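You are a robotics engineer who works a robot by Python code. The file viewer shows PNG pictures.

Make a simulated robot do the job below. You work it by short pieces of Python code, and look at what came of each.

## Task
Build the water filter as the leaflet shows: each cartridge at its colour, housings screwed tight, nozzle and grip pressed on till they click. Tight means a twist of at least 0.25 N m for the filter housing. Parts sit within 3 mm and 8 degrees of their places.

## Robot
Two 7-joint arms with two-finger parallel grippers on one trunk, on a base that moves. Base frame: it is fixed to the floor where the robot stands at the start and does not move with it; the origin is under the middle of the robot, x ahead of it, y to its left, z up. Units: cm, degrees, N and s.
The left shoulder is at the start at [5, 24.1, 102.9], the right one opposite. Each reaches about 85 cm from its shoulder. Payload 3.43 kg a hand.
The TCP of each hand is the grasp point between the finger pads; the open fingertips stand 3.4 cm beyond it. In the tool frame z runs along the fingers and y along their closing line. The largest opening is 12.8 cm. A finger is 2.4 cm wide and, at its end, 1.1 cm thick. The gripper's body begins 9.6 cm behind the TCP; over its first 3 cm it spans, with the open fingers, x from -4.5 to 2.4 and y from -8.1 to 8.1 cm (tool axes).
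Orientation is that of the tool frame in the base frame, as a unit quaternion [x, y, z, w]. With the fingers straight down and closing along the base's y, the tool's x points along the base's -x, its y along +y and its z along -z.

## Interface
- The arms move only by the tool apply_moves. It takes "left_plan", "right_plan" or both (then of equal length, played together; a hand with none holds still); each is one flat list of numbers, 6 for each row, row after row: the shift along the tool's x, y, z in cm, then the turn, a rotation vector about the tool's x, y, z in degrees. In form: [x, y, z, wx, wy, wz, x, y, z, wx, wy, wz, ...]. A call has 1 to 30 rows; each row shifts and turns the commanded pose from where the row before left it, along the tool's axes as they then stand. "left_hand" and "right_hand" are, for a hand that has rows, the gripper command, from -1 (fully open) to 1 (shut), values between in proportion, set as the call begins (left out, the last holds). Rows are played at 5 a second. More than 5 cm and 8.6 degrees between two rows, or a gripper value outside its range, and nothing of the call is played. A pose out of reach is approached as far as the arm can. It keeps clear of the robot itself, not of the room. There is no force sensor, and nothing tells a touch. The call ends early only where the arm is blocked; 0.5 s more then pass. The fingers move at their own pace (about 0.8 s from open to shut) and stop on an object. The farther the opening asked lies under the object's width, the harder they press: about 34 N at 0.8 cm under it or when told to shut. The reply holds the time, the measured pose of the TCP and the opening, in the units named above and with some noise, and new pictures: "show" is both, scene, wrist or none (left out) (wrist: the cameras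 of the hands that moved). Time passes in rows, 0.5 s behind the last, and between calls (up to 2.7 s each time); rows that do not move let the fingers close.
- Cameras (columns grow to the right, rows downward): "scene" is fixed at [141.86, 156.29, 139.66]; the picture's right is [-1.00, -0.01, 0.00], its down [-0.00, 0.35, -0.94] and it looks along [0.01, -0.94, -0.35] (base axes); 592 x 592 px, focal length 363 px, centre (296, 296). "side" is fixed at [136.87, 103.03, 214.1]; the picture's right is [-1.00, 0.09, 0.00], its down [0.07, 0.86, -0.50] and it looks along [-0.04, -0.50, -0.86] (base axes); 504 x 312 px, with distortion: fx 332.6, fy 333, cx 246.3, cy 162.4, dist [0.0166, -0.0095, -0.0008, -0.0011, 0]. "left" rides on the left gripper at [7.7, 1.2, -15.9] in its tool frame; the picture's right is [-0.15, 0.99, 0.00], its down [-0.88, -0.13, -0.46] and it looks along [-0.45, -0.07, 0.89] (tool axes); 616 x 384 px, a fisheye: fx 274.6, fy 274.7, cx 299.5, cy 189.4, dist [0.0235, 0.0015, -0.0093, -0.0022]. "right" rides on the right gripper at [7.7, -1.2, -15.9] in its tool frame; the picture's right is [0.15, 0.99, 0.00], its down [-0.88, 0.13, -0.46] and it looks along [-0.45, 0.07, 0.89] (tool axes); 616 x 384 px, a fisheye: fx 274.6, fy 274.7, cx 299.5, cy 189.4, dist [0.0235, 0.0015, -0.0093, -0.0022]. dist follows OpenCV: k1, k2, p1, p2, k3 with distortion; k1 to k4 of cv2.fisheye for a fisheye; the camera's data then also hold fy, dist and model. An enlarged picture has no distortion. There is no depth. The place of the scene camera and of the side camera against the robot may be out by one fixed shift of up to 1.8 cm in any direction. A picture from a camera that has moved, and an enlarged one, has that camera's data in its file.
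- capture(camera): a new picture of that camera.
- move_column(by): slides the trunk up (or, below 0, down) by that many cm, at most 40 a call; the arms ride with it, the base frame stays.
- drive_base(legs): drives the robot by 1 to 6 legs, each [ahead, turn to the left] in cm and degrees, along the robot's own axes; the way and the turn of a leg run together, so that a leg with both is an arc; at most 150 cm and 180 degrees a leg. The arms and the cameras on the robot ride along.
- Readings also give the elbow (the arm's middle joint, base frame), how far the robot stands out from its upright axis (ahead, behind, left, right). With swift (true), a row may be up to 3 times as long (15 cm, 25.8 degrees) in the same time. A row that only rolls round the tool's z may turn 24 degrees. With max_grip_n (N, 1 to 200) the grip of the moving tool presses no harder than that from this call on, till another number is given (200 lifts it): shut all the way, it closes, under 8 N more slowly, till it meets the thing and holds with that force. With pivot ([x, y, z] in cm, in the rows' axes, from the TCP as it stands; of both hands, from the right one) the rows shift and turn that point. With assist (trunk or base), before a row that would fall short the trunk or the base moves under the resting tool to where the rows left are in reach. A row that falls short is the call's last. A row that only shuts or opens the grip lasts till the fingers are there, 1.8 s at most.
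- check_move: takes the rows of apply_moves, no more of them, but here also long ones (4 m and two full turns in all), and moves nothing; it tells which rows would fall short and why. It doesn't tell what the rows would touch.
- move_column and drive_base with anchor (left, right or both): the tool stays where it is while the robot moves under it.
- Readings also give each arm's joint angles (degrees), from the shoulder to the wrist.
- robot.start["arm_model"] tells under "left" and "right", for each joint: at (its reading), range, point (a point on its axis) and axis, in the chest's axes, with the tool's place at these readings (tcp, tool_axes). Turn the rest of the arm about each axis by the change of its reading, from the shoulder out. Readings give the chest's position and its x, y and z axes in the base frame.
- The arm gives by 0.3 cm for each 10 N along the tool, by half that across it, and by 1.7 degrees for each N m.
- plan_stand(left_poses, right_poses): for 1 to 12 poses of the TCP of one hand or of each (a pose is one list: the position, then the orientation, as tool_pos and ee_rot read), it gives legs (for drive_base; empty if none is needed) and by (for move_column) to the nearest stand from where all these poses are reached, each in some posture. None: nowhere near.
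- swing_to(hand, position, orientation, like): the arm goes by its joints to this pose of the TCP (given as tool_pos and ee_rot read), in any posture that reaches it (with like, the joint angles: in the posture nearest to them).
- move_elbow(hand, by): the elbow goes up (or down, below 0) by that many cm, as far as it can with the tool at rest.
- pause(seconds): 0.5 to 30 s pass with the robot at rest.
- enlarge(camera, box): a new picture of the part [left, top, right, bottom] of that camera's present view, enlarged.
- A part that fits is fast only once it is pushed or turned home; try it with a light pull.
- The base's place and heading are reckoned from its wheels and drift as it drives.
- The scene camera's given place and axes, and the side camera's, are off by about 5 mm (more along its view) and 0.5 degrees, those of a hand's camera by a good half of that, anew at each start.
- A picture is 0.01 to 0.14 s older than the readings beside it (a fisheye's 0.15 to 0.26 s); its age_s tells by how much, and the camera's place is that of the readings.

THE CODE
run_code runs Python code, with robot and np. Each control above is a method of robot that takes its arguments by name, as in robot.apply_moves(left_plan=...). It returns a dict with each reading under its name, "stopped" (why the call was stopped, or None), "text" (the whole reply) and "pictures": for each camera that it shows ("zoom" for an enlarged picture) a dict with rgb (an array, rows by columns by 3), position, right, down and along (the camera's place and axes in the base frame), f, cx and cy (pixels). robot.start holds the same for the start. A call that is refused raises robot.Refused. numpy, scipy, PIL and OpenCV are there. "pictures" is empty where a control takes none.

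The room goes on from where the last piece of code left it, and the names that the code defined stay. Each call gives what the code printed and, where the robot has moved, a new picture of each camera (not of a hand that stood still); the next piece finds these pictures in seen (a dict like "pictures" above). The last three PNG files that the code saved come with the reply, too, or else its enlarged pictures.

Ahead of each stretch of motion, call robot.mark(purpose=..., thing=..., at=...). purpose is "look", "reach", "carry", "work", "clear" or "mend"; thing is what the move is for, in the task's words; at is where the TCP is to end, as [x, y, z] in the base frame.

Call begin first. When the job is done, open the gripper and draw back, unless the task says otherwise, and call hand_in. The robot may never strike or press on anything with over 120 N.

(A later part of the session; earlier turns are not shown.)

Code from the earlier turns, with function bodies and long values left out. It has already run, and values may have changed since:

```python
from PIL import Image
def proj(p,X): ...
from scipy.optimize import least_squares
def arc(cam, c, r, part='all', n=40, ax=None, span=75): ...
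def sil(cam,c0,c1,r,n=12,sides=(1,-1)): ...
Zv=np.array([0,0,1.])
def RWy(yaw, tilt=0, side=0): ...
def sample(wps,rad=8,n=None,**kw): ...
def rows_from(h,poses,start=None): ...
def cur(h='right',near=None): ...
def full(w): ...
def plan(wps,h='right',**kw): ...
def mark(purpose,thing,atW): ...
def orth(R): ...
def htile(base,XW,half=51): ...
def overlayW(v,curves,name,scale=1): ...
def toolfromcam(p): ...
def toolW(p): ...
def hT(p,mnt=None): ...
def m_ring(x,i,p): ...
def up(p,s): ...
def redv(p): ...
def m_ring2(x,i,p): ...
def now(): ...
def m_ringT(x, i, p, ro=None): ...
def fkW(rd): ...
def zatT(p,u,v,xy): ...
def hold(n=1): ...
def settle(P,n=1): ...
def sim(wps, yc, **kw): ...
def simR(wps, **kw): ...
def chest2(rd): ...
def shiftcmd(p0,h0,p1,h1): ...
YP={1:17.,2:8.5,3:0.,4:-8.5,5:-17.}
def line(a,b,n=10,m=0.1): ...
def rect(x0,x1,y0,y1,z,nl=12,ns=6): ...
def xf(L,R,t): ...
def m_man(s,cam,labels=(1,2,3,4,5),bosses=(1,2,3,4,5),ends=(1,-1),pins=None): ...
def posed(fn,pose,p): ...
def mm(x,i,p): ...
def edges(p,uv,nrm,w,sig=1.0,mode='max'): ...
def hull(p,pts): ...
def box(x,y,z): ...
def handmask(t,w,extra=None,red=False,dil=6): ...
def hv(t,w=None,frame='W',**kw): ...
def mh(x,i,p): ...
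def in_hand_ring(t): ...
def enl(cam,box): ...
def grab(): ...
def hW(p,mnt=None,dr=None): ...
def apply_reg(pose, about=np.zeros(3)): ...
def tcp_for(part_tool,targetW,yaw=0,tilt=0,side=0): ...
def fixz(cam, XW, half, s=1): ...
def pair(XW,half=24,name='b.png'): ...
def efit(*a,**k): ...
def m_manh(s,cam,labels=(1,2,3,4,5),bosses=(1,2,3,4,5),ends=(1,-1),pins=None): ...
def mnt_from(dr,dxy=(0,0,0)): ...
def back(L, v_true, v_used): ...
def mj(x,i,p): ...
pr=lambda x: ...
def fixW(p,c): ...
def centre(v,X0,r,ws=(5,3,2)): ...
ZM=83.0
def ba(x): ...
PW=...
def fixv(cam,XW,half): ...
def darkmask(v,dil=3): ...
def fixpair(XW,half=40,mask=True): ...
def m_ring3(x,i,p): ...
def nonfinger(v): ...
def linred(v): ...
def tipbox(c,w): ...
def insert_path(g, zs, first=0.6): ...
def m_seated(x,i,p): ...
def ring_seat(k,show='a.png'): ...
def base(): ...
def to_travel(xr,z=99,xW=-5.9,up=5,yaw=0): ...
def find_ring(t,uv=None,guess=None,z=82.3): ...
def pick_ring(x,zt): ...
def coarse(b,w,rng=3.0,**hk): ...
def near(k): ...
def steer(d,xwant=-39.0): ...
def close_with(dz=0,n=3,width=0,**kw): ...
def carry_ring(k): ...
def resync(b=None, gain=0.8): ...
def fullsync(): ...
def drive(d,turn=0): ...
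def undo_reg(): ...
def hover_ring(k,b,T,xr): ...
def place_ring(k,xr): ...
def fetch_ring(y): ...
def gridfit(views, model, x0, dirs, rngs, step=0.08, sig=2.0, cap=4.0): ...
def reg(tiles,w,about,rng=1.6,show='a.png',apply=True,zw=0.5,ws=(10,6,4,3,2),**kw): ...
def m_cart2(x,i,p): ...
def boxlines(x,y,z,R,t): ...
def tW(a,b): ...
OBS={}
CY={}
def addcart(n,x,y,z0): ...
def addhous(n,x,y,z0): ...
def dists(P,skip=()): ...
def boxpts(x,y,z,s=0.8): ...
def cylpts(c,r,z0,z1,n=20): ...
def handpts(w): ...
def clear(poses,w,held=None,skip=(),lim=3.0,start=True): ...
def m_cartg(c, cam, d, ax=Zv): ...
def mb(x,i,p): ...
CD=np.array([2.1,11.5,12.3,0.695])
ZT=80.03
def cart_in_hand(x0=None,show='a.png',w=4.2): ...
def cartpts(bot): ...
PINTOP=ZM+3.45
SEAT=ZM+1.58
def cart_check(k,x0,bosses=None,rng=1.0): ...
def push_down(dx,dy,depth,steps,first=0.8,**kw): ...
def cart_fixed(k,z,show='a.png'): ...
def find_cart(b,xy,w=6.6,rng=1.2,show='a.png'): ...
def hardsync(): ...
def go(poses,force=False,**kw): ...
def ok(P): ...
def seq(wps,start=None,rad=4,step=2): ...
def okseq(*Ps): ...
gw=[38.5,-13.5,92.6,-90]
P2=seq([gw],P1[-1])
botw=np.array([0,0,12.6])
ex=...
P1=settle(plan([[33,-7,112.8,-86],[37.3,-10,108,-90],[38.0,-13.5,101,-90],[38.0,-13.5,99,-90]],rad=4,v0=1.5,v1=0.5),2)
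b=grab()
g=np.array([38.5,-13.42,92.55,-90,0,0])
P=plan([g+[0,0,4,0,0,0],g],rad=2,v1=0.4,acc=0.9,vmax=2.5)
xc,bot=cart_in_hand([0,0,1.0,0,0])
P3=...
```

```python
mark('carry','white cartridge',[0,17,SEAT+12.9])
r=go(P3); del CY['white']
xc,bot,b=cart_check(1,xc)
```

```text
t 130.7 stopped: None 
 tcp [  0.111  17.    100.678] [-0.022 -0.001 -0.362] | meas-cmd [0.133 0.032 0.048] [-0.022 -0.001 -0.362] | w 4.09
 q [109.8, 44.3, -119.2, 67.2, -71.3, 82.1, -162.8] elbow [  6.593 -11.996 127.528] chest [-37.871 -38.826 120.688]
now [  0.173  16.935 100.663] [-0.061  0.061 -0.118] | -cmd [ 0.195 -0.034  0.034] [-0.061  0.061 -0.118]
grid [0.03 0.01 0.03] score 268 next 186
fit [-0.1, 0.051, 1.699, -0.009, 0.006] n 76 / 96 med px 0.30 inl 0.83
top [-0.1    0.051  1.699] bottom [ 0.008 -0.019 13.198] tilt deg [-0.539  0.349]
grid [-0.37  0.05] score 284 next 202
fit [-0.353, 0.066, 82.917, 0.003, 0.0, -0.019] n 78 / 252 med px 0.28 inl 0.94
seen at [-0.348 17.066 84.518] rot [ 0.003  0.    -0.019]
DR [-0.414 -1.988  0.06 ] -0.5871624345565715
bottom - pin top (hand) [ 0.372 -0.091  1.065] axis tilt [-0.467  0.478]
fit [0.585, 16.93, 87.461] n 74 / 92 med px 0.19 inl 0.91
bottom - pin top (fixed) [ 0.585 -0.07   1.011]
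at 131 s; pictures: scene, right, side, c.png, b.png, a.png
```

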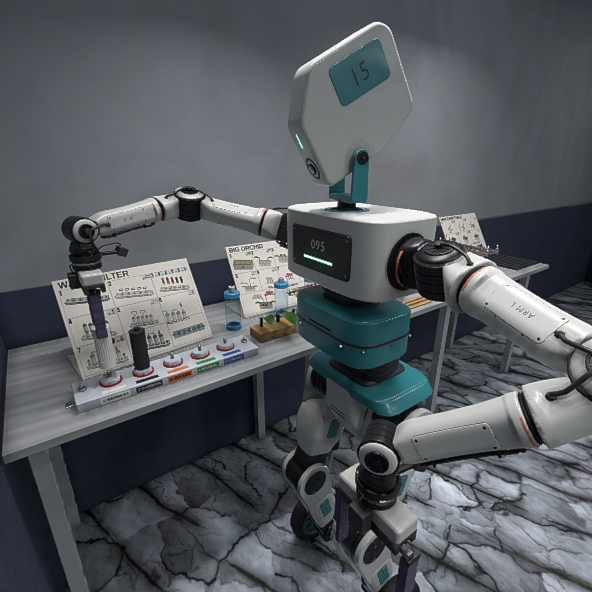

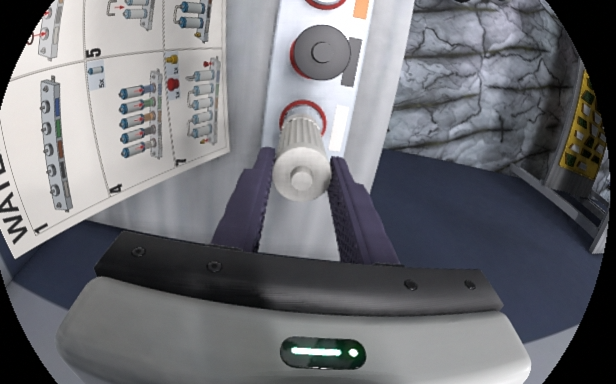

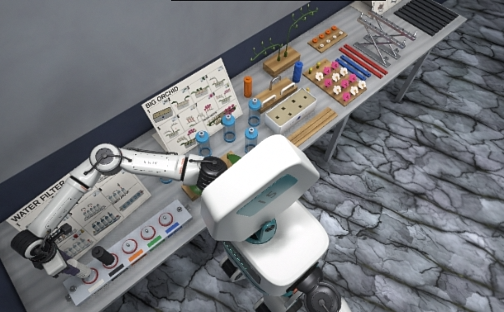

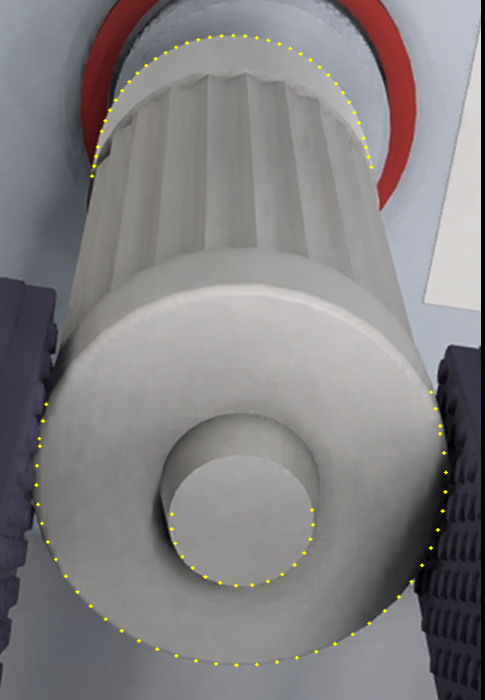

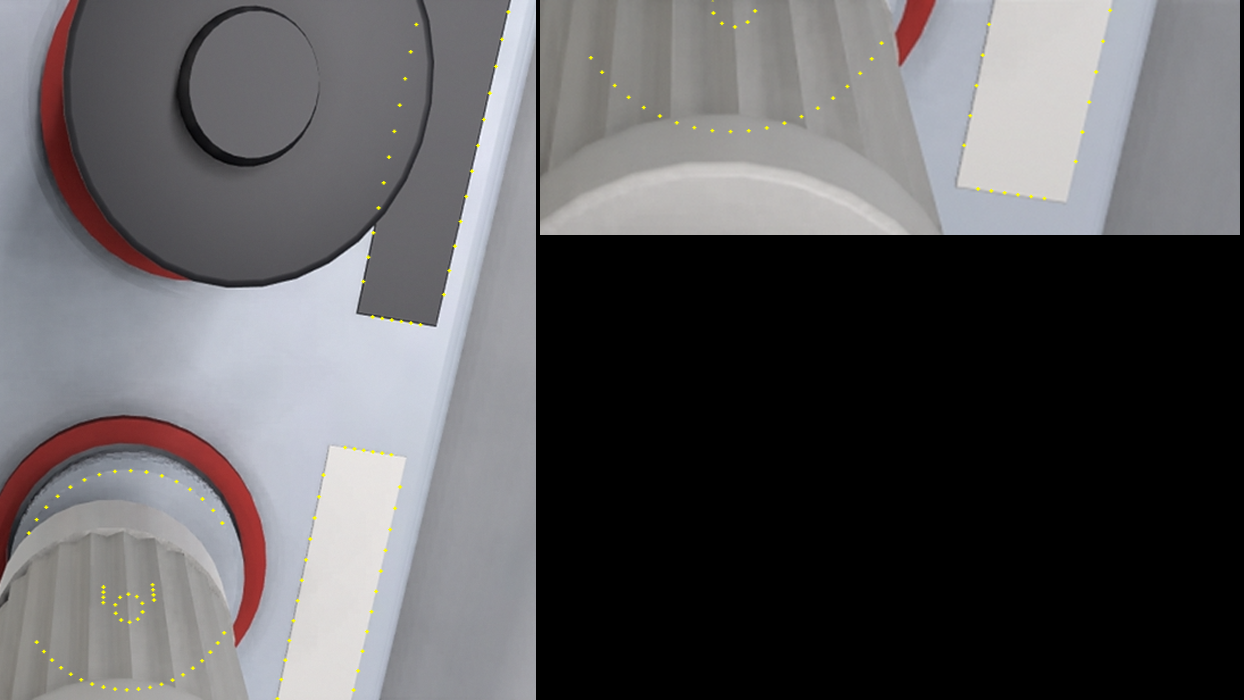

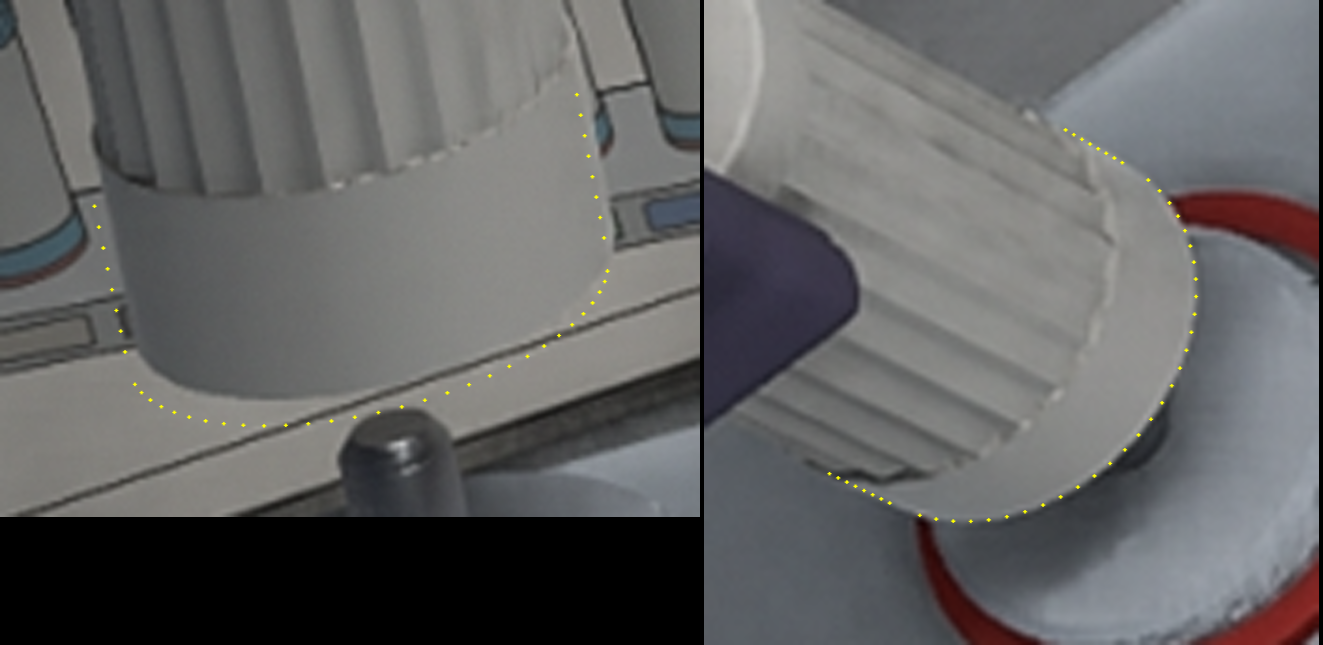

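```python
def m_foot(x,i,p,r=2.1,h=1.8): 
    x=np.array(x[:3]); return [arc(p['position'],x,r,'near',30,span=80),sil(p['position'],x+Zv*0.2,x+Zv*h,r,8)]
fv=[fixv(cn,[0,17,88],40) for cn in ('scene','side')]
x=efit(fv,m_foot,[0.4,16.87,87.82],ws=(3,2,2),show='a.png',thr=1.0); print(x-[0,17,PINTOP])
c=cur(); Rm=toolW(b)[1]
for zt in (1.3,1.5):
    t=enl('right',[240,100,360,220]); v=hv(t,4.2,'T',dil=3)
    def mod(x,i,p):
        ax=np.array([x[3],x[4],-1.]); ax/=np.linalg.norm(ax); d=CD*[x[2],1,1,x[2]]; return m_cartg(np.array([x[0],x[1],zt])-ax*CD[1],p['position'],d,ax)
    x=efit([v],mod,[0,0.04,0.985,-0.003,0.005],ws=(6,4,3,2)); bb=np.array([x[0]-x[3]*11.5,x[1]-x[4]*11.5,zt+11.5]); print(bb,c[:3]+Rm@bb-[0,17,PINTOP])
```

```text
fit [0.422, 16.847, 87.805] n 92 / 92 med px 0.23 inl 0.93
[ 0.422 -0.153  1.355]
fit [0.087, 0.018, 0.978, -0.004, 0.005] n 77 / 96 med px 0.36 inl 0.79
[ 0.131 -0.039 12.8  ] [ 0.392 -0.214  1.462]
fit [-0.006, 0.035, 0.99, -0.006, 0.006] n 77 / 96 med px 0.32 inl 0.79
[ 0.068 -0.029 13.   ] [ 0.381 -0.151  1.262]
at 131 s; pictures: a.png
```

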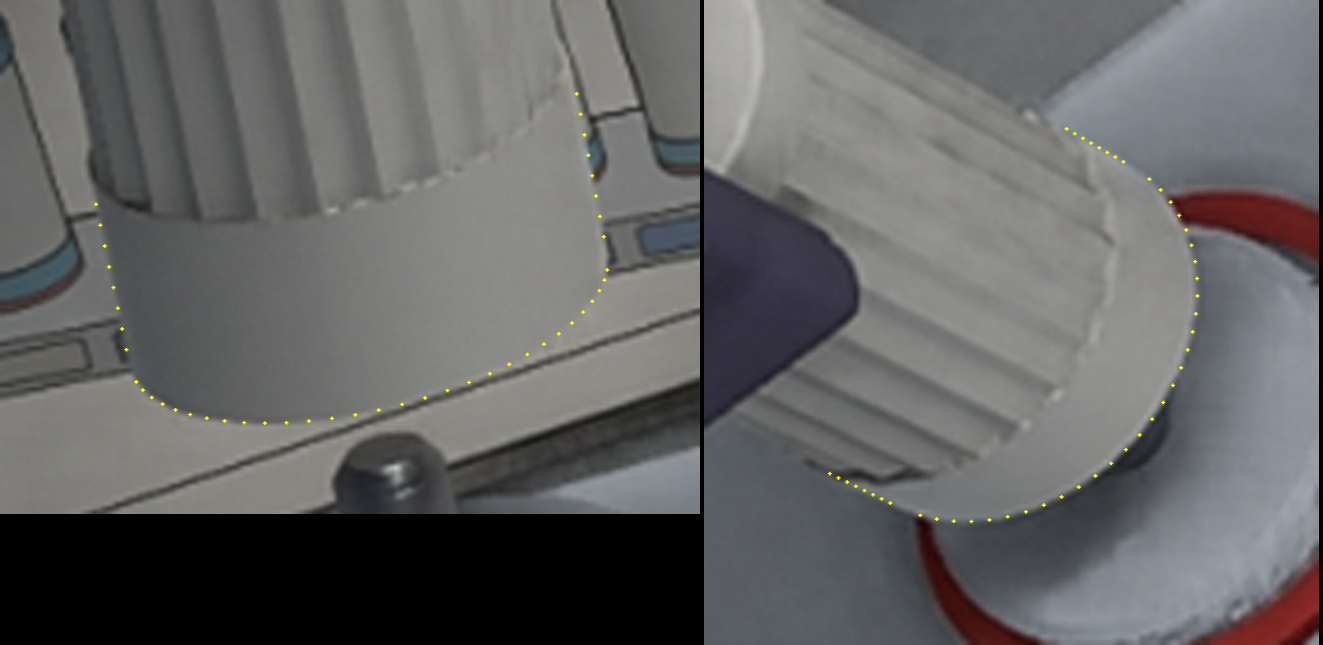

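```python
CD=np.array([2.068,11.5,12.3,0.684])
mark('work','white cartridge',[0,17,SEAT+12.9])
r=push_down(-0.40,0.16,1.36+1.87+0.15,[0.08,0.2,0.36,0.55,0.75,0.91,1.0],first=0.75)
def cart_fixed(k,z,show='a.png',rng=0.5):
    fv=[fixv(cn,[0,YP[k],z+2],40) for cn in ('scene','side')]; x0=np.array([0,YP[k],z])
    x=efit(fv,m_foot,x0,ws=(5,3,2),show=show,prior=lambda x:(x-x0)*1.0,thr=1.0)
    print('bottom - seat',x-[0,YP[k],SEAT]); return x
x=cart_fixed(1,SEAT); pair([0,17,88],32);
```

```text
t 132.3 stopped: None 
 tcp [-0.151 16.958 97.53 ] [-0.003 -0.001 -0.362] | meas-cmd [-0.077 -0.105  0.198] [-0.022 -0.001 -0.362] | w 4.09
 q [106.1, 43.8, -119.2, 67.3, -72.4, 78.6, -162.0] elbow [  7.084 -11.47  126.5  ] chest [-37.521 -38.942 120.78 ]
went down 3.230000000000004 of 3.3800000000000003
fit [-0.081, 17.001, 84.539] n 92 / 92 med px 0.55 inl 0.74
bottom - seat [-0.081  0.001 -0.041]
at 132 s; pictures: scene, right, side, a.png, b.png
```

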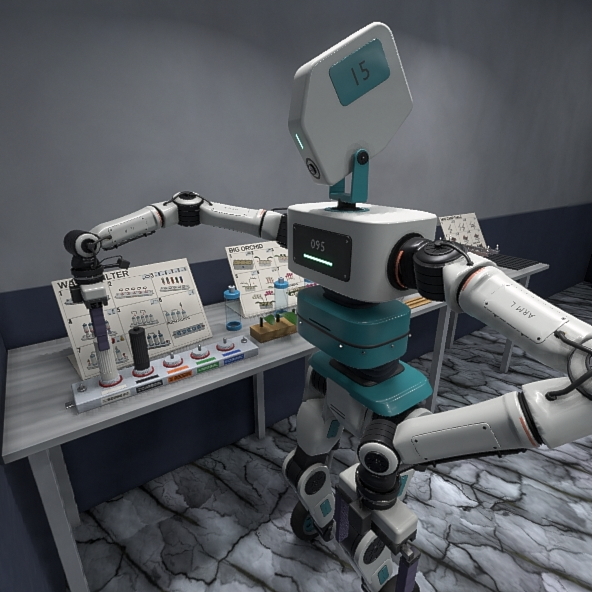

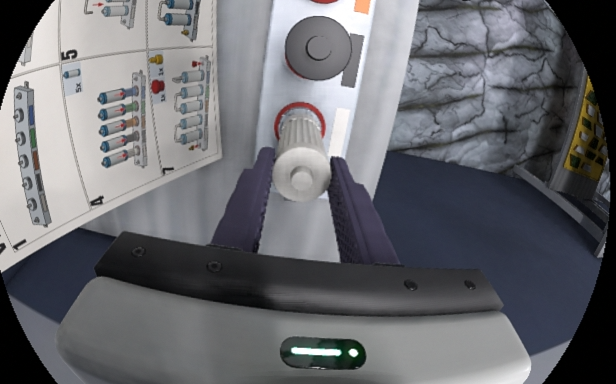

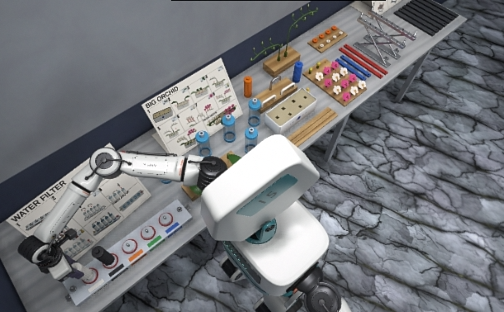

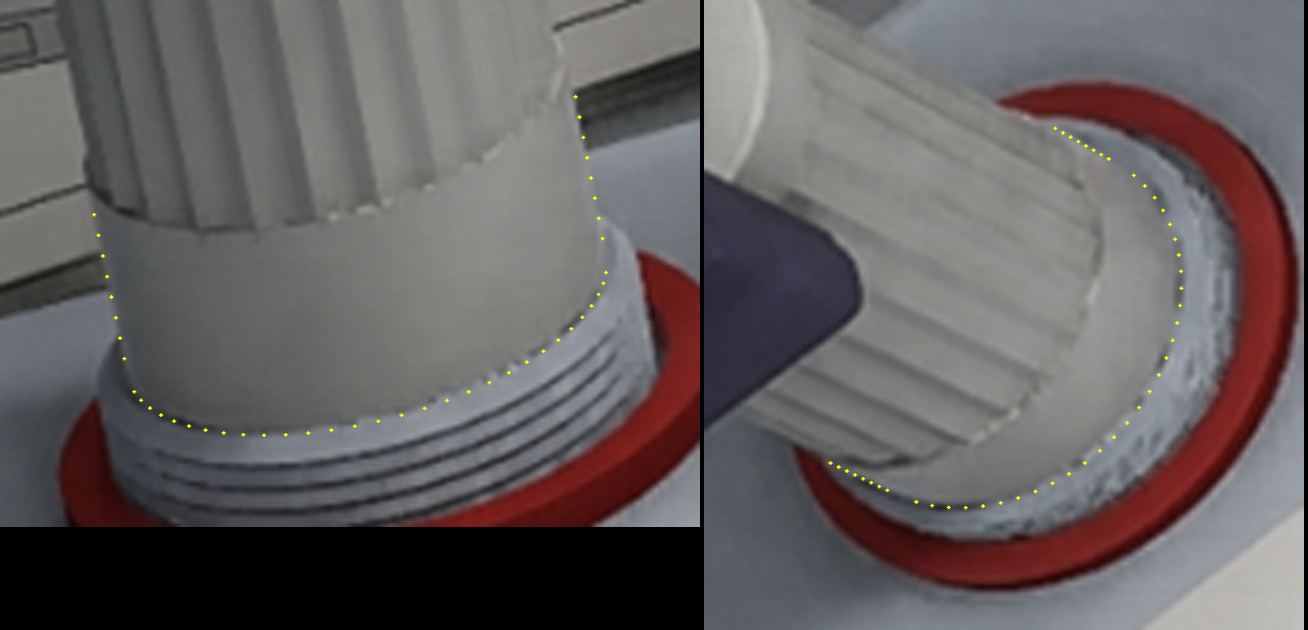

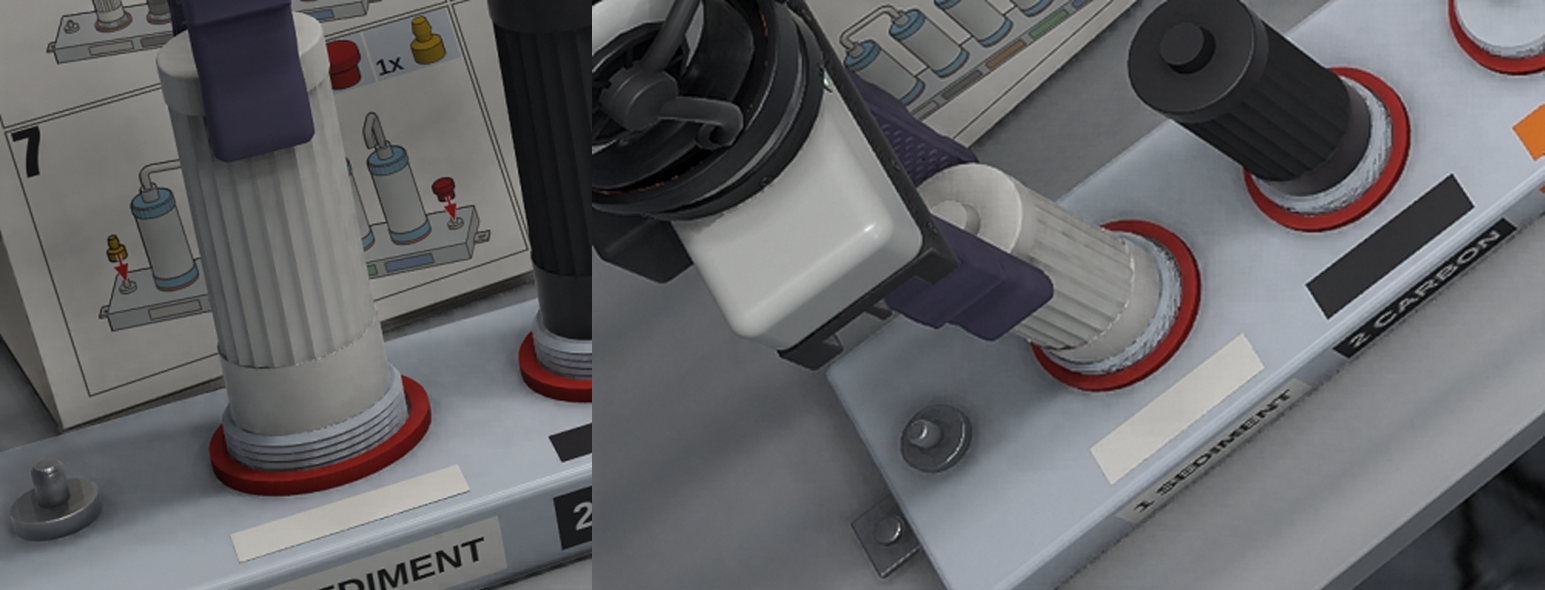

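```python
addcart('c1',0,17,SEAT)
def drive_clear(d,w,held=None,skip=(),lim=4):
    c=cur(); return clear([c+[0,s,0,0,0,0] for s in np.linspace(0,d,int(abs(d)/3)+2)],w,held=held,skip=skip,lim=lim)
def drive_to(y,w,held=None,skip=(),minc=1.9,xwant=-38.7):
    d=y-cur()[1]; cl=drive_clear(d,w,held,skip); assert all(v[0]>=minc for v in cl.values())
    d=d/(1.028 if d>0 else 1.02); r=drive(d,steer(d,xwant)); print(base()); return r
mark('clear','white cartridge',[11,3,104]); r=go(hold(1),width=6.6)
c=cur()
P=plan([[c[0],c[1],105,0],[11,3,104.5,-45]],rad=4,v0=1.5,v1=1.6)
clear(P,6.6); r=go(P)
xb,yb=PW['blue_top'][:2]; yb-=1.3
mark('reach','blue cartridge',[xb,yb,91.9])
r=drive_to(yb+2,6.6)
b,t,R=now()
xk=find_cart(b,[xb,yb],rng=2.5)
```

```text
t 133.1 stopped: None 
 tcp [-0.098 17.144 97.27 ] [-0.004 -0.11  -0.326] | meas-cmd [-0.023  0.081 -0.062] [-0.023 -0.11  -0.326] | w 6.58
 q [106.0, 43.8, -119.3, 67.4, -72.5, 78.4, -161.9] elbow [  7.184 -11.52  126.59 ] chest [-37.517 -38.92  120.76 ]
clearance {'c1': (1.1, [-0.1, 17.1, 97.3, 0.0])}
t 135.3 stopped: None 
 tcp [ 10.865   2.973 104.14 ] [-45.345   0.253  -0.327] | meas-cmd [-0.135 -0.027 -0.36 ] [-0.345  0.253 -0.327] | w 6.58
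 q [127.4, 75.5, -122.6, 92.9, -81.4, 93.4, -120.4] elbow [ 16.288 -26.817 125.96 ] chest [-37.485 -38.894 120.99 ]
clearance {}
moved 119.53751043082669 heading 36.432175161073005 -> 34.84698334980306
t 141.3 stopped: None 
 tcp [   8.858 -117.934  104.21 ] [-46.841   0.143  -0.333] | meas-cmd [ 0.06  -0.086 -0.29 ] [-0.255  0.143 -0.333] | w 6.58
 q [127.3, 75.3, -122.6, 92.8, -81.3, 93.5, -120.5] elbow [  13.375 -147.576  125.71 ] chest [ -40.828 -158.385  121.   ]
(array([ -40.828, -158.385]), np.float64(-2.352455216061795))
now [   8.938 -117.867  104.291] [-46.868   0.13   -0.36 ] | -cmd [0.04  0.034 0.04 ] [-0.068  0.021 -0.083]
grid [ 0.44 -1.24] score 35 next 31
fit [22.199, -117.993, 80.03] n 11 / 96 med px 0.41 inl 0.82
at 141 s; pictures: scene, right, left, side, a.png
```

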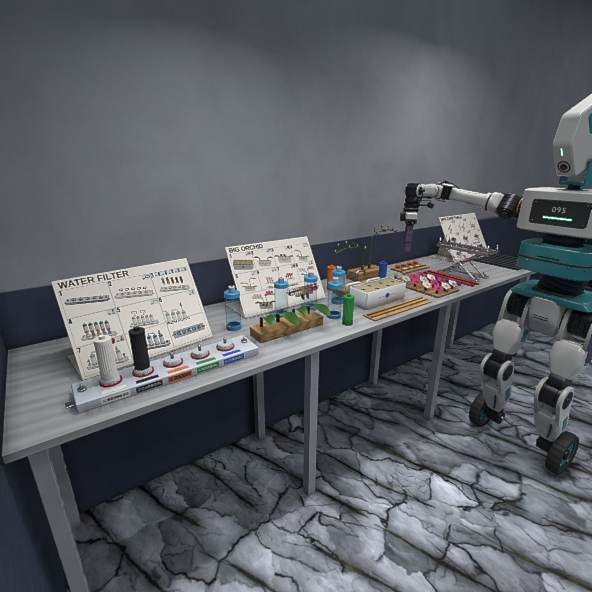

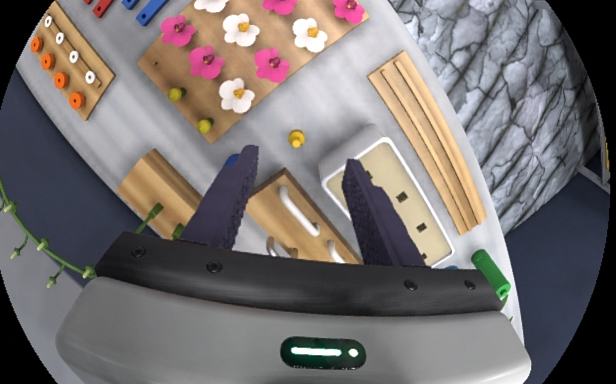

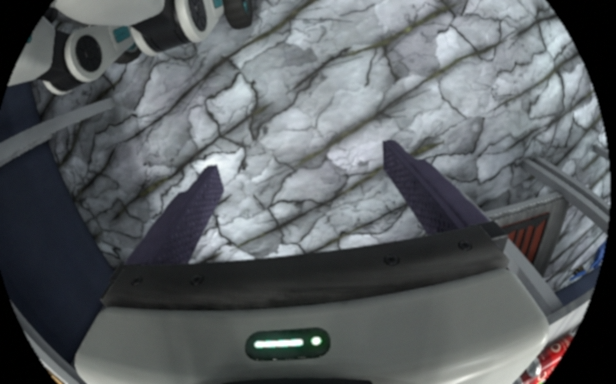

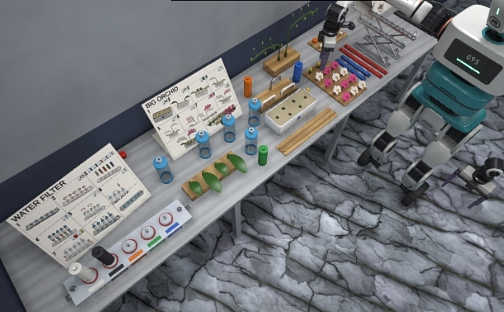

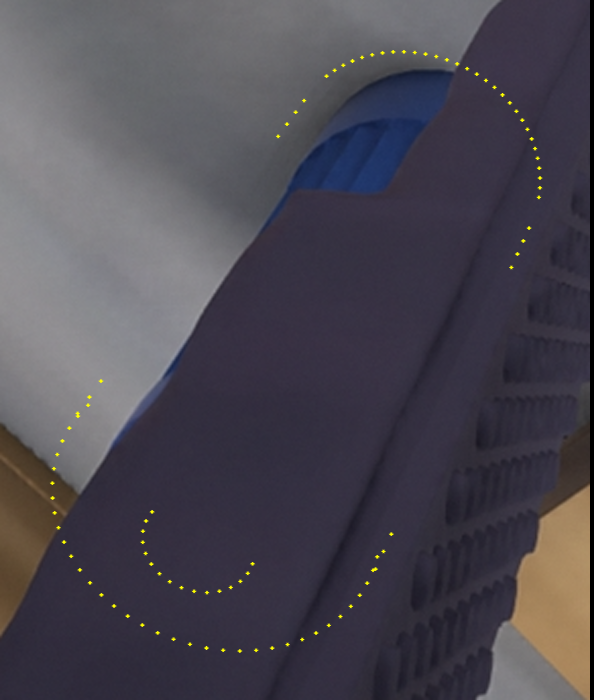

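```python
def steer(d,xwant=-39.0):
    (bx,by),h=base()
    hw=np.clip(np.degrees((bx-xwant)/max(abs(d),40))*np.sign(d)*0.5,-0.8,0.8)
    return float(np.clip(hw-h-0.15*abs(d)/75,-3,3))
addcart('blue',22.2,-117.2,ZT)
P=settle(plan([[20,-117.3,103,-55],[22.1,-117.2,98,-58]],rad=5,v0=1.5,v1=0.5),1); clear(P,6.6)
r=go(P)
b,t,R=now()
xk=find_cart(b,[22.2,-117.2],rng=1.5)
```

```text
clearance {}
t 143.5 stopped: None 
 tcp [  22.064 -117.274   97.97 ] [-57.819  -0.092  -0.133] | meas-cmd [-0.036 -0.074 -0.03 ] [ 0.181 -0.092 -0.133] | w 6.58
 q [114.2, 73.7, -122.7, 64.7, -80.0, 84.6, -135.8] elbow [  13.196 -146.109  123.87 ] chest [ -40.834 -158.443  121.   ]
now [  22.188 -117.211   98.117] [-57.95   -0.103   0.045] | -cmd [ 0.088 -0.011  0.117] [ 0.05  -0.103  0.045]
grid [-0.24 -0.24] score 375 next 151
fit [21.966, -117.414, 80.033] n 96 / 96 med px 0.34 inl 0.82
at 143 s; pictures: scene, right, side, a.png
```

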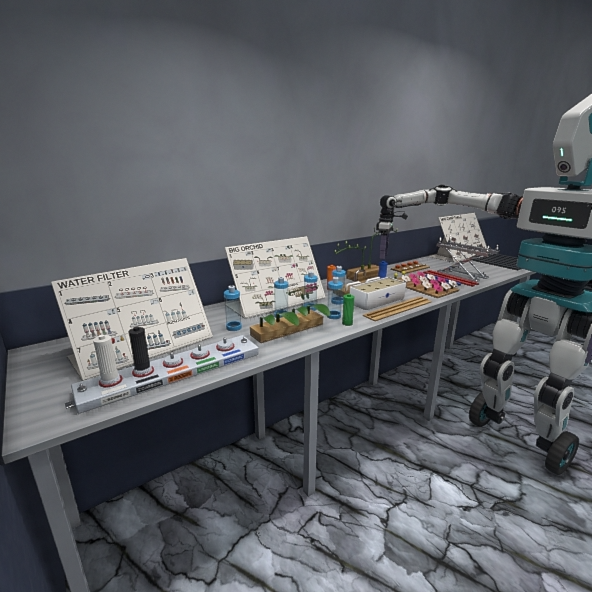

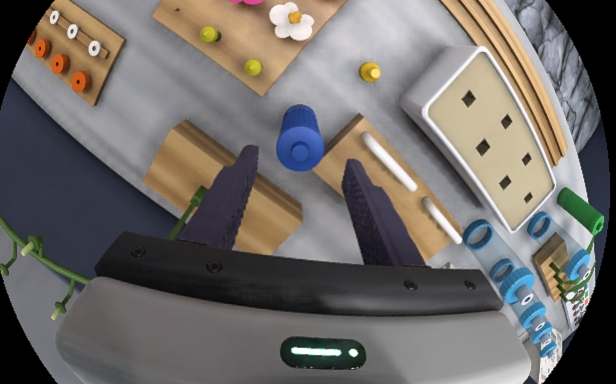

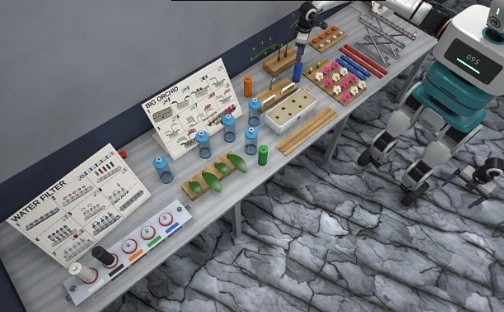

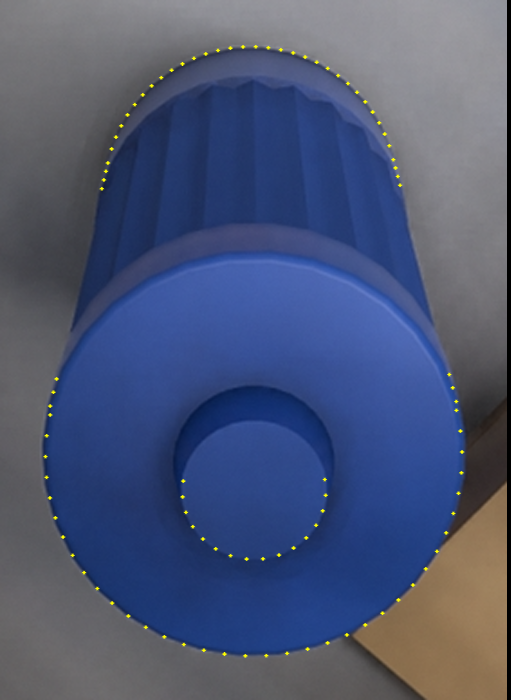

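```python
def grip_cart(name,xk,yaw):
    g=np.array([xk[0],xk[1],ZT+11.5+0.1,yaw,0,0])
    P=plan([g+[0,0,4,0,0,0],g],rad=2,v1=0.5,acc=1.0,vmax=3)
    mark('reach',name+' cartridge',g); r=go(P)
    r=go(hold(1),width=0,max_grip_n=25); assert 3.9<r['right_gripper_width']<4.3
    del CY[name]
    return cart_in_hand([0,0,0.1,0,0])
xc,bot=grip_cart('blue',xk,-58)
c=cur(); (bx,by),h=base()
P=plan([[c[0],c[1],105,c[3]],[0,by+50,111.5,0]],rad=8,v0=1.2,v1=1.6)
cl=clear(P,4.2,held=cartpts(bot),skip=('table',)); 
mark('carry','blue cartridge',[0,-17,SEAT+bot[2]]); r=go(P)
r=drive_to(-20,4.2,held=cartpts(bot))
b,t,R=now()
```

```text
t 144.8 stopped: None 
 tcp [  21.891 -117.419   91.8  ] [-57.819  -0.092  -0.133] | meas-cmd [-0.075 -0.004  0.17 ] [ 0.181 -0.092 -0.133] | w 6.58
 q [105.0, 72.9, -123.3, 64.2, -77.5, 75.2, -136.1] elbow [  13.226 -144.927  123.02 ] chest [ -40.796 -158.409  120.97 ]
t 146.3 stopped: None 
 tcp [  21.889 -117.405   91.8  ] [-57.819  -0.113  -0.021] | meas-cmd [-0.077  0.01   0.17 ] [ 0.181 -0.113 -0.021] | w 4.07
 q [105.0, 72.9, -123.3, 64.3, -77.5, 75.1, -136.1] elbow [  13.16  -144.965  122.65 ] chest [ -40.79  -158.401  120.97 ]
grid [ 0.17  0.01 -0.18] score 221 next 207
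fit [0.008, 0.028, 0.199, -0.002, 0.019] n 76 / 96 med px 0.32 inl 0.84
top [0.008 0.028 0.199] bottom [ 0.027 -0.194 11.697] tilt deg [-0.098  1.108]
clearance {'flowers': (0.3, [22.0, -117.4, 94.1, -58.0])}
t 149.3 stopped: None 
 tcp [  -0.084 -108.41   111.54 ] [-0.112  0.073  0.217] | meas-cmd [-0.084 -0.009  0.04 ] [-0.112  0.073  0.217] | w 4.07
 q [120.2, 51.8, -111.7, 74.7, -73.0, 97.1, -161.8] elbow [   7.481 -137.578  130.68 ] chest [ -40.792 -158.387  120.95 ]
clearance {'h4': (3.2, [-0.0, -67.1, 111.5, -0.0])}
moved 89.19530256689531 heading 34.84698334980306 -> 35.38914165219434
t 153.7 stopped: None 
 tcp [  3.284 -18.792 111.47 ] [ 0.504 -0.111 -0.325] | meas-cmd [-0.006  0.109 -0.03 ] [-0.038 -0.111 -0.325] | w 4.07
 q [120.2, 51.5, -111.9, 74.5, -73.2, 97.4, -161.7] elbow [ 10.944 -47.669 130.74 ] chest [-37.027 -69.271 120.93 ]
(array([-37.027, -69.271]), np.float64(-1.8102969136705092))
now [  3.392 -18.863 111.34 ] [ 0.416 -0.126 -0.174] | -cmd [ 0.054 -0.035 -0.065] [-0.06  -0.031  0.026]
at 154 s; pictures: scene, right, left, side, a.png
```

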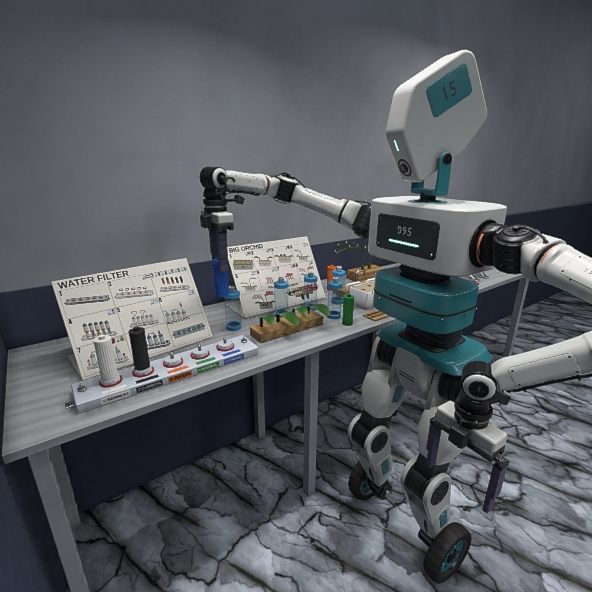

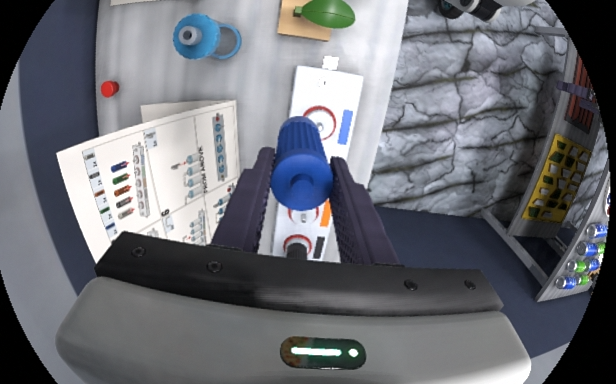

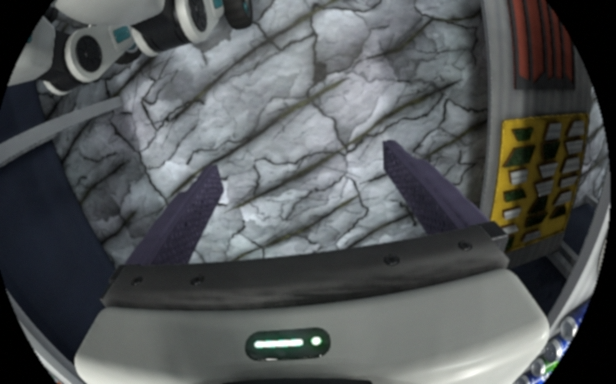

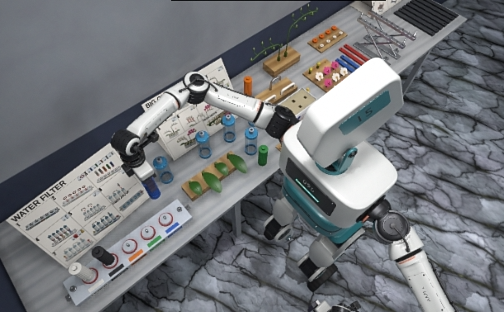

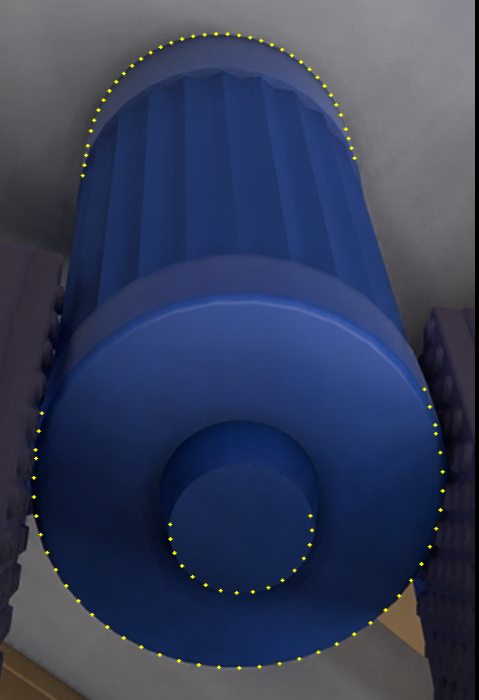

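```python
def reg_far(b,k,w,extra,rng=2.2,ends=(),show='b.png'):
    T=[htile(b,[-2,YP[k]-3,ZM+1],51),htile(b,[-2,YP[k]+12,ZM],51)]
    return reg(T,w,[0,YP[k],1.6],rng=rng,red=True,extra=extra,labels=tuple(YP),bosses=tuple(j for j in YP if 'c%d'%j not in CY),ends=ends,show=show)
xc,bot=cart_in_hand(xc,show=None)
x=reg_far(b,5,4.2,[cylpts(bot[:2],2.15,xc[2]-0.9,bot[2])],ends=(-1,))
```

```text
grid [-0.11  0.01  0.24] score 261 next 220
fit [0.033, 0.022, 0.161, 0.0, 0.019] n 73 / 96 med px 0.30 inl 0.92
top [0.033 0.022 0.161] bottom [ 0.033 -0.2   11.659] tilt deg [0.001 1.105]
grid [-0.1   0.32] score 491 next 235
fit [-0.222, 0.246, 83.014, -0.004, -0.001, 0.755] n 138 / 724 med px 0.21 inl 0.98
seen at [  0.002 -16.752  84.615] rot [-0.004 -0.001  0.755]
DR [-0.221 -2.232  0.045] -1.3417993630294314
at 154 s; pictures: b.png
```

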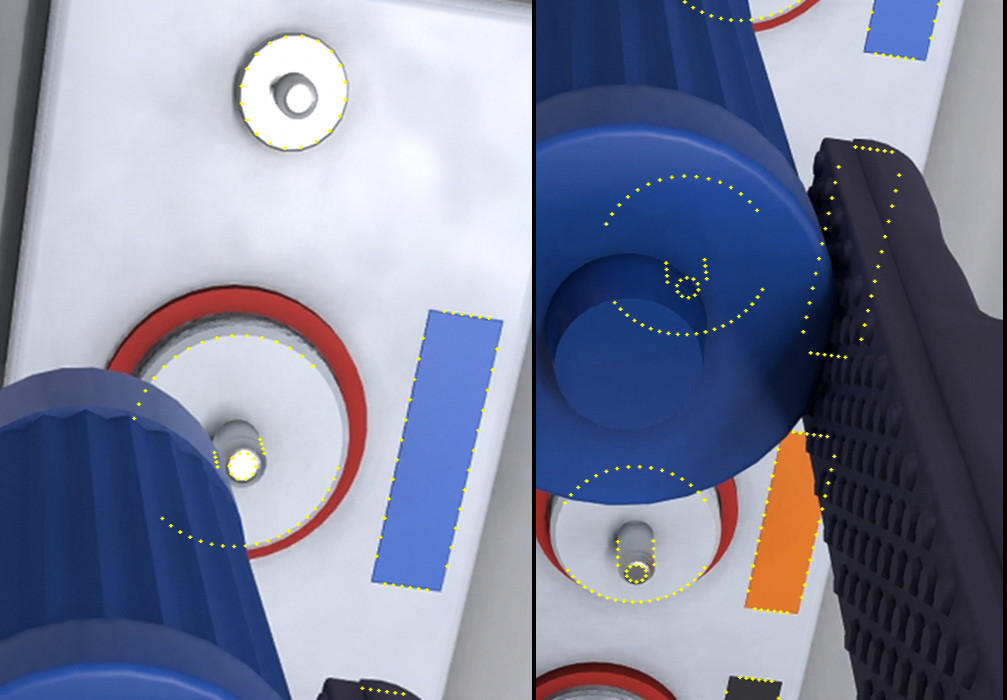

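```python
def upright(axT,yaw):
    axT=np.array(axT)/np.linalg.norm(axT)
    s=least_squares(lambda a:(RWy(yaw,a[0],a[1])@axT)[:2],[0.,0.]); return s.x
def m_foot(x,i,p,r=2.09,h=1.8): 
    x=np.array(x[:3]); return [arc(p['position'],x,r,'near',30,span=80),sil(p['position'],x+Zv*0.2,x+Zv*h,r,8)]
def cart_check(k,x0,rng=1.0,ends=()):
    b,t,R=now()
    xc,bot=cart_in_hand(x0,show=None)
    T=[htile(b,[-2,YP[k]-4,ZM+1],51),htile(b,[-2,YP[k]+8,ZM],51)]
    ex=[cylpts(bot[:2],2.15,xc[2]-0.9,bot[2])]
    bs=tuple(j for j in near(k) if 'c%d'%j not in CY)
    reg(T,4.2,[0,YP[k],1.6],rng=rng,red=True,extra=ex,labels=near(k),bosses=bs,ends=ends,show='b.png')
    c=cur(); Rm=toolW(b)[1]; eh=c[:3]+Rm@bot-[0,YP[k],PINTOP]; print('bottom - pin top (hand)',eh,'axis tilt',np.degrees(Rm@np.array([xc[3],xc[4],-1]))[:2])
    fv=[fixv(cn,[0,YP[k],88],40) for cn in ('scene','side')]; x0=c[:3]+Rm@bot
    x=efit(fv,m_foot,x0,ws=(6,4,3,2),show='a.png',prior=lambda x:(x-x0)*1.0,thr=1.0)
    ef=x-[0,YP[k],PINTOP]; print('bottom - pin top (fixed)',ef)
    return xc,bot,eh,ef
def hover_cart(k,xc,bot,ends=()):
    ts=upright([xc[3],xc[4]-0.003,-1],0); g=tcp_for(bot,[0,YP[k],PINTOP+1.0],0,*ts)
    P=settle(plan([g+[0,0,5,0,0,0],g],rad=4,v0=1.5,v1=0.4,acc=1.3),2); clear(P,4.2,held=cartpts(bot))
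    r=go(P); return cart_check(k,xc,ends=ends)
xc,bot,eh,ef=hover_cart(5,xc,bot,ends=(-1,))
```

```text
clearance {'pin5': (1.1, [-0.0, -17.0, 99.1, 0.0])}
t 156.2 stopped: None 
 tcp [  0.026 -16.882  99.345] [-0.396  0.041  0.833] | meas-cmd [0.036 0.086 0.235] [-0.396  0.042 -0.101] | w 4.07
 q [107.3, 48.7, -114.3, 76.7, -75.5, 81.7, -157.8] elbow [  9.437 -45.237 126.545] chest [-37.744 -69.158 120.895]
now [  0.121 -16.889  99.368] [-0.482 -0.053  0.876] | -cmd [0.131 0.078 0.257] [-0.482 -0.052 -0.057]
grid [-0.04  0.01  0.1 ] score 270 next 198
fit [0.128, 0.011, 0.025, 0.006, 0.019] n 73 / 96 med px 0.21 inl 0.90
top [0.128 0.011 0.025] bottom [ 0.059 -0.208 11.522] tilt deg [0.346 1.091]
grid [-0.02 -0.51] score 301 next 157
fit [0.052, -0.511, 82.98, -0.001, 0.002, -0.203] n 78 / 400 med px 0.21 inl 0.97
seen at [ -0.008 -17.511  84.58 ] rot [-0.001  0.002 -0.203]
DR [-0.267 -1.722  0.066] -1.1384754803257957
bottom - pin top (hand) [0.028 0.474 1.157] axis tilt [-0.216 -0.292]
fit [0.023, -16.344, 87.609] n 92 / 92 med px 0.10 inl 0.99
bottom - pin top (fixed) [0.023 0.656 1.159]
at 156 s; pictures: scene, right, side, b.png, a.png
```

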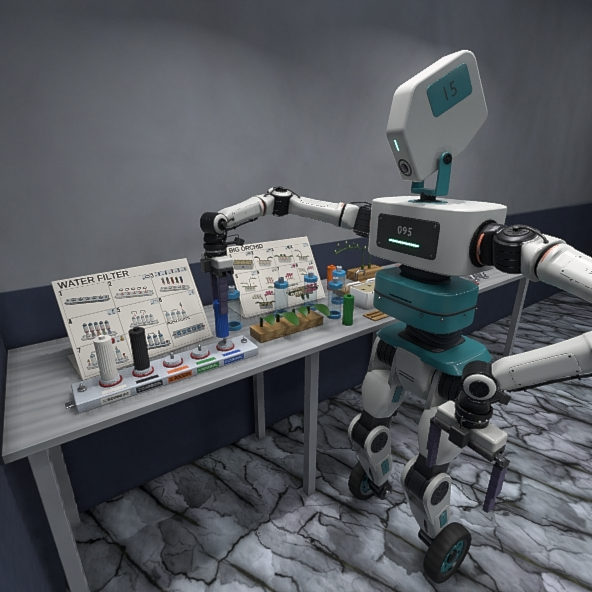

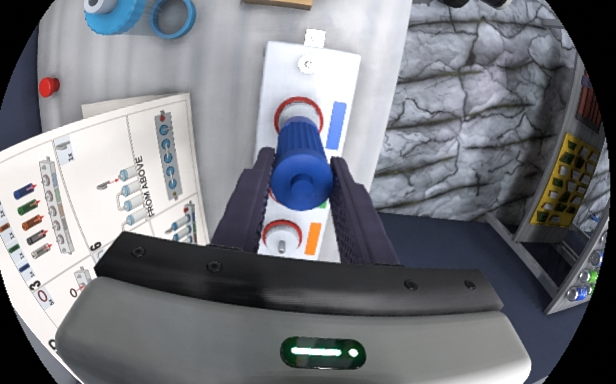

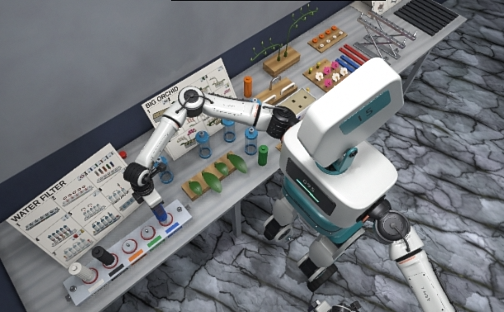

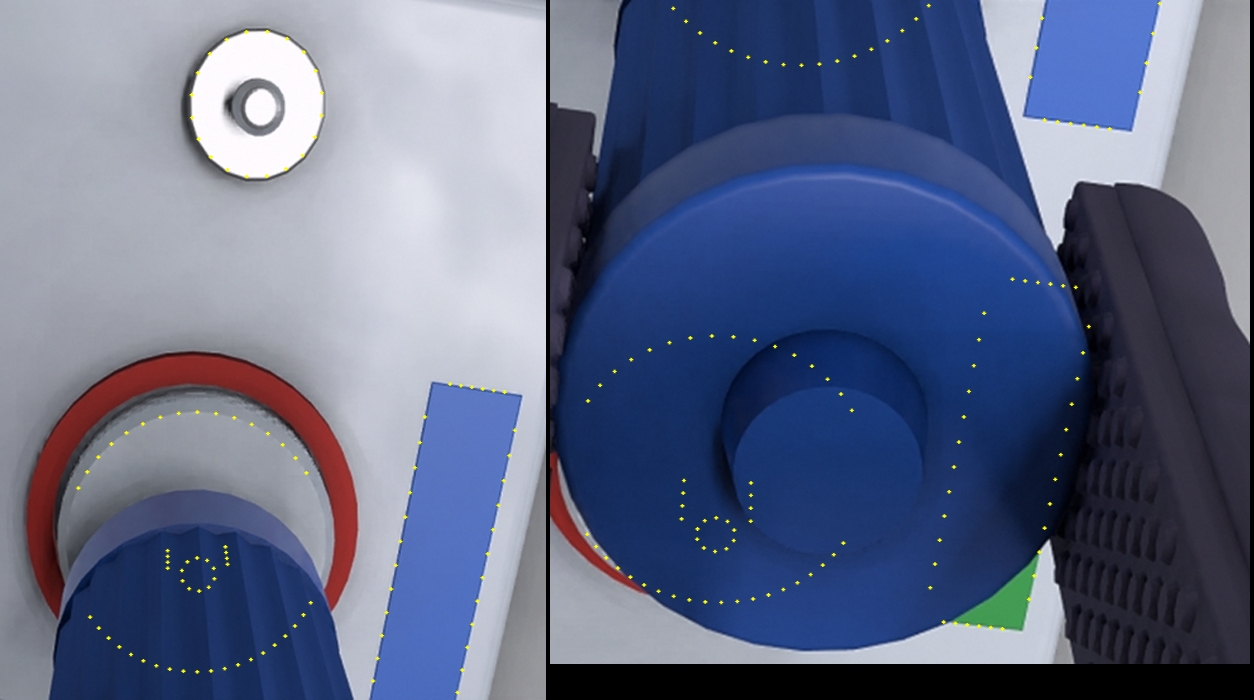

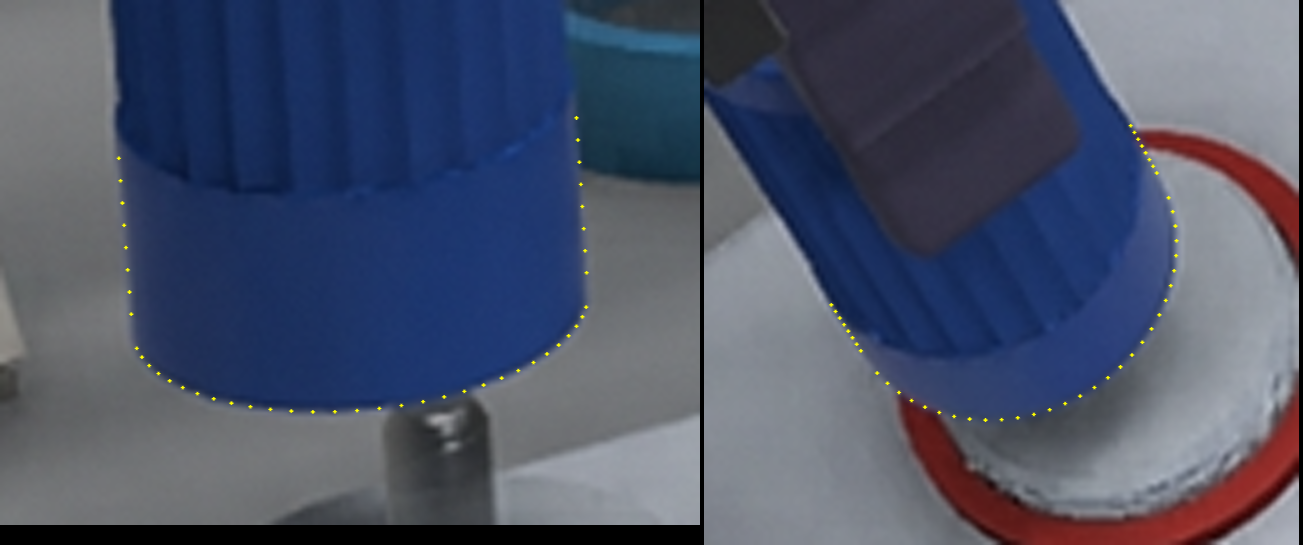

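```python
def seat_cart(name,k,eh,ef,wf=0.7):
    e=wf*ef+(1-wf)*eh
    mark('work',name+' cartridge',cur()[:3]-e-[0,0,1.87])
    r=push_down(-e[0],-e[1],e[2]+1.87+0.15,[0.07,0.18,0.34,0.54,0.75,0.91,1.0],first=0.75)
    x=cart_fixed(k,SEAT); return x-[0,YP[k],SEAT]
e=seat_cart('blue',5,eh,ef)
```

```text
t 157.8 stopped: None 
 tcp [  0.098 -17.004  96.176] [-0.192 -0.03   0.978] | meas-cmd [0.127 0.054 0.223] [-0.396 -0.029  0.045] | w 4.07
 q [104.3, 49.9, -114.8, 78.6, -77.3, 78.2, -156.9] elbow [ 10.604 -45.071 125.216] chest [-37.567 -68.833 120.926]
went down 3.1899999999999977 of 3.1784716766474346
fit [0.073, -16.982, 84.599] n 90 / 92 med px 0.16 inl 0.98
bottom - seat [0.073 0.018 0.019]
at 158 s; pictures: scene, right, side, a.png
```

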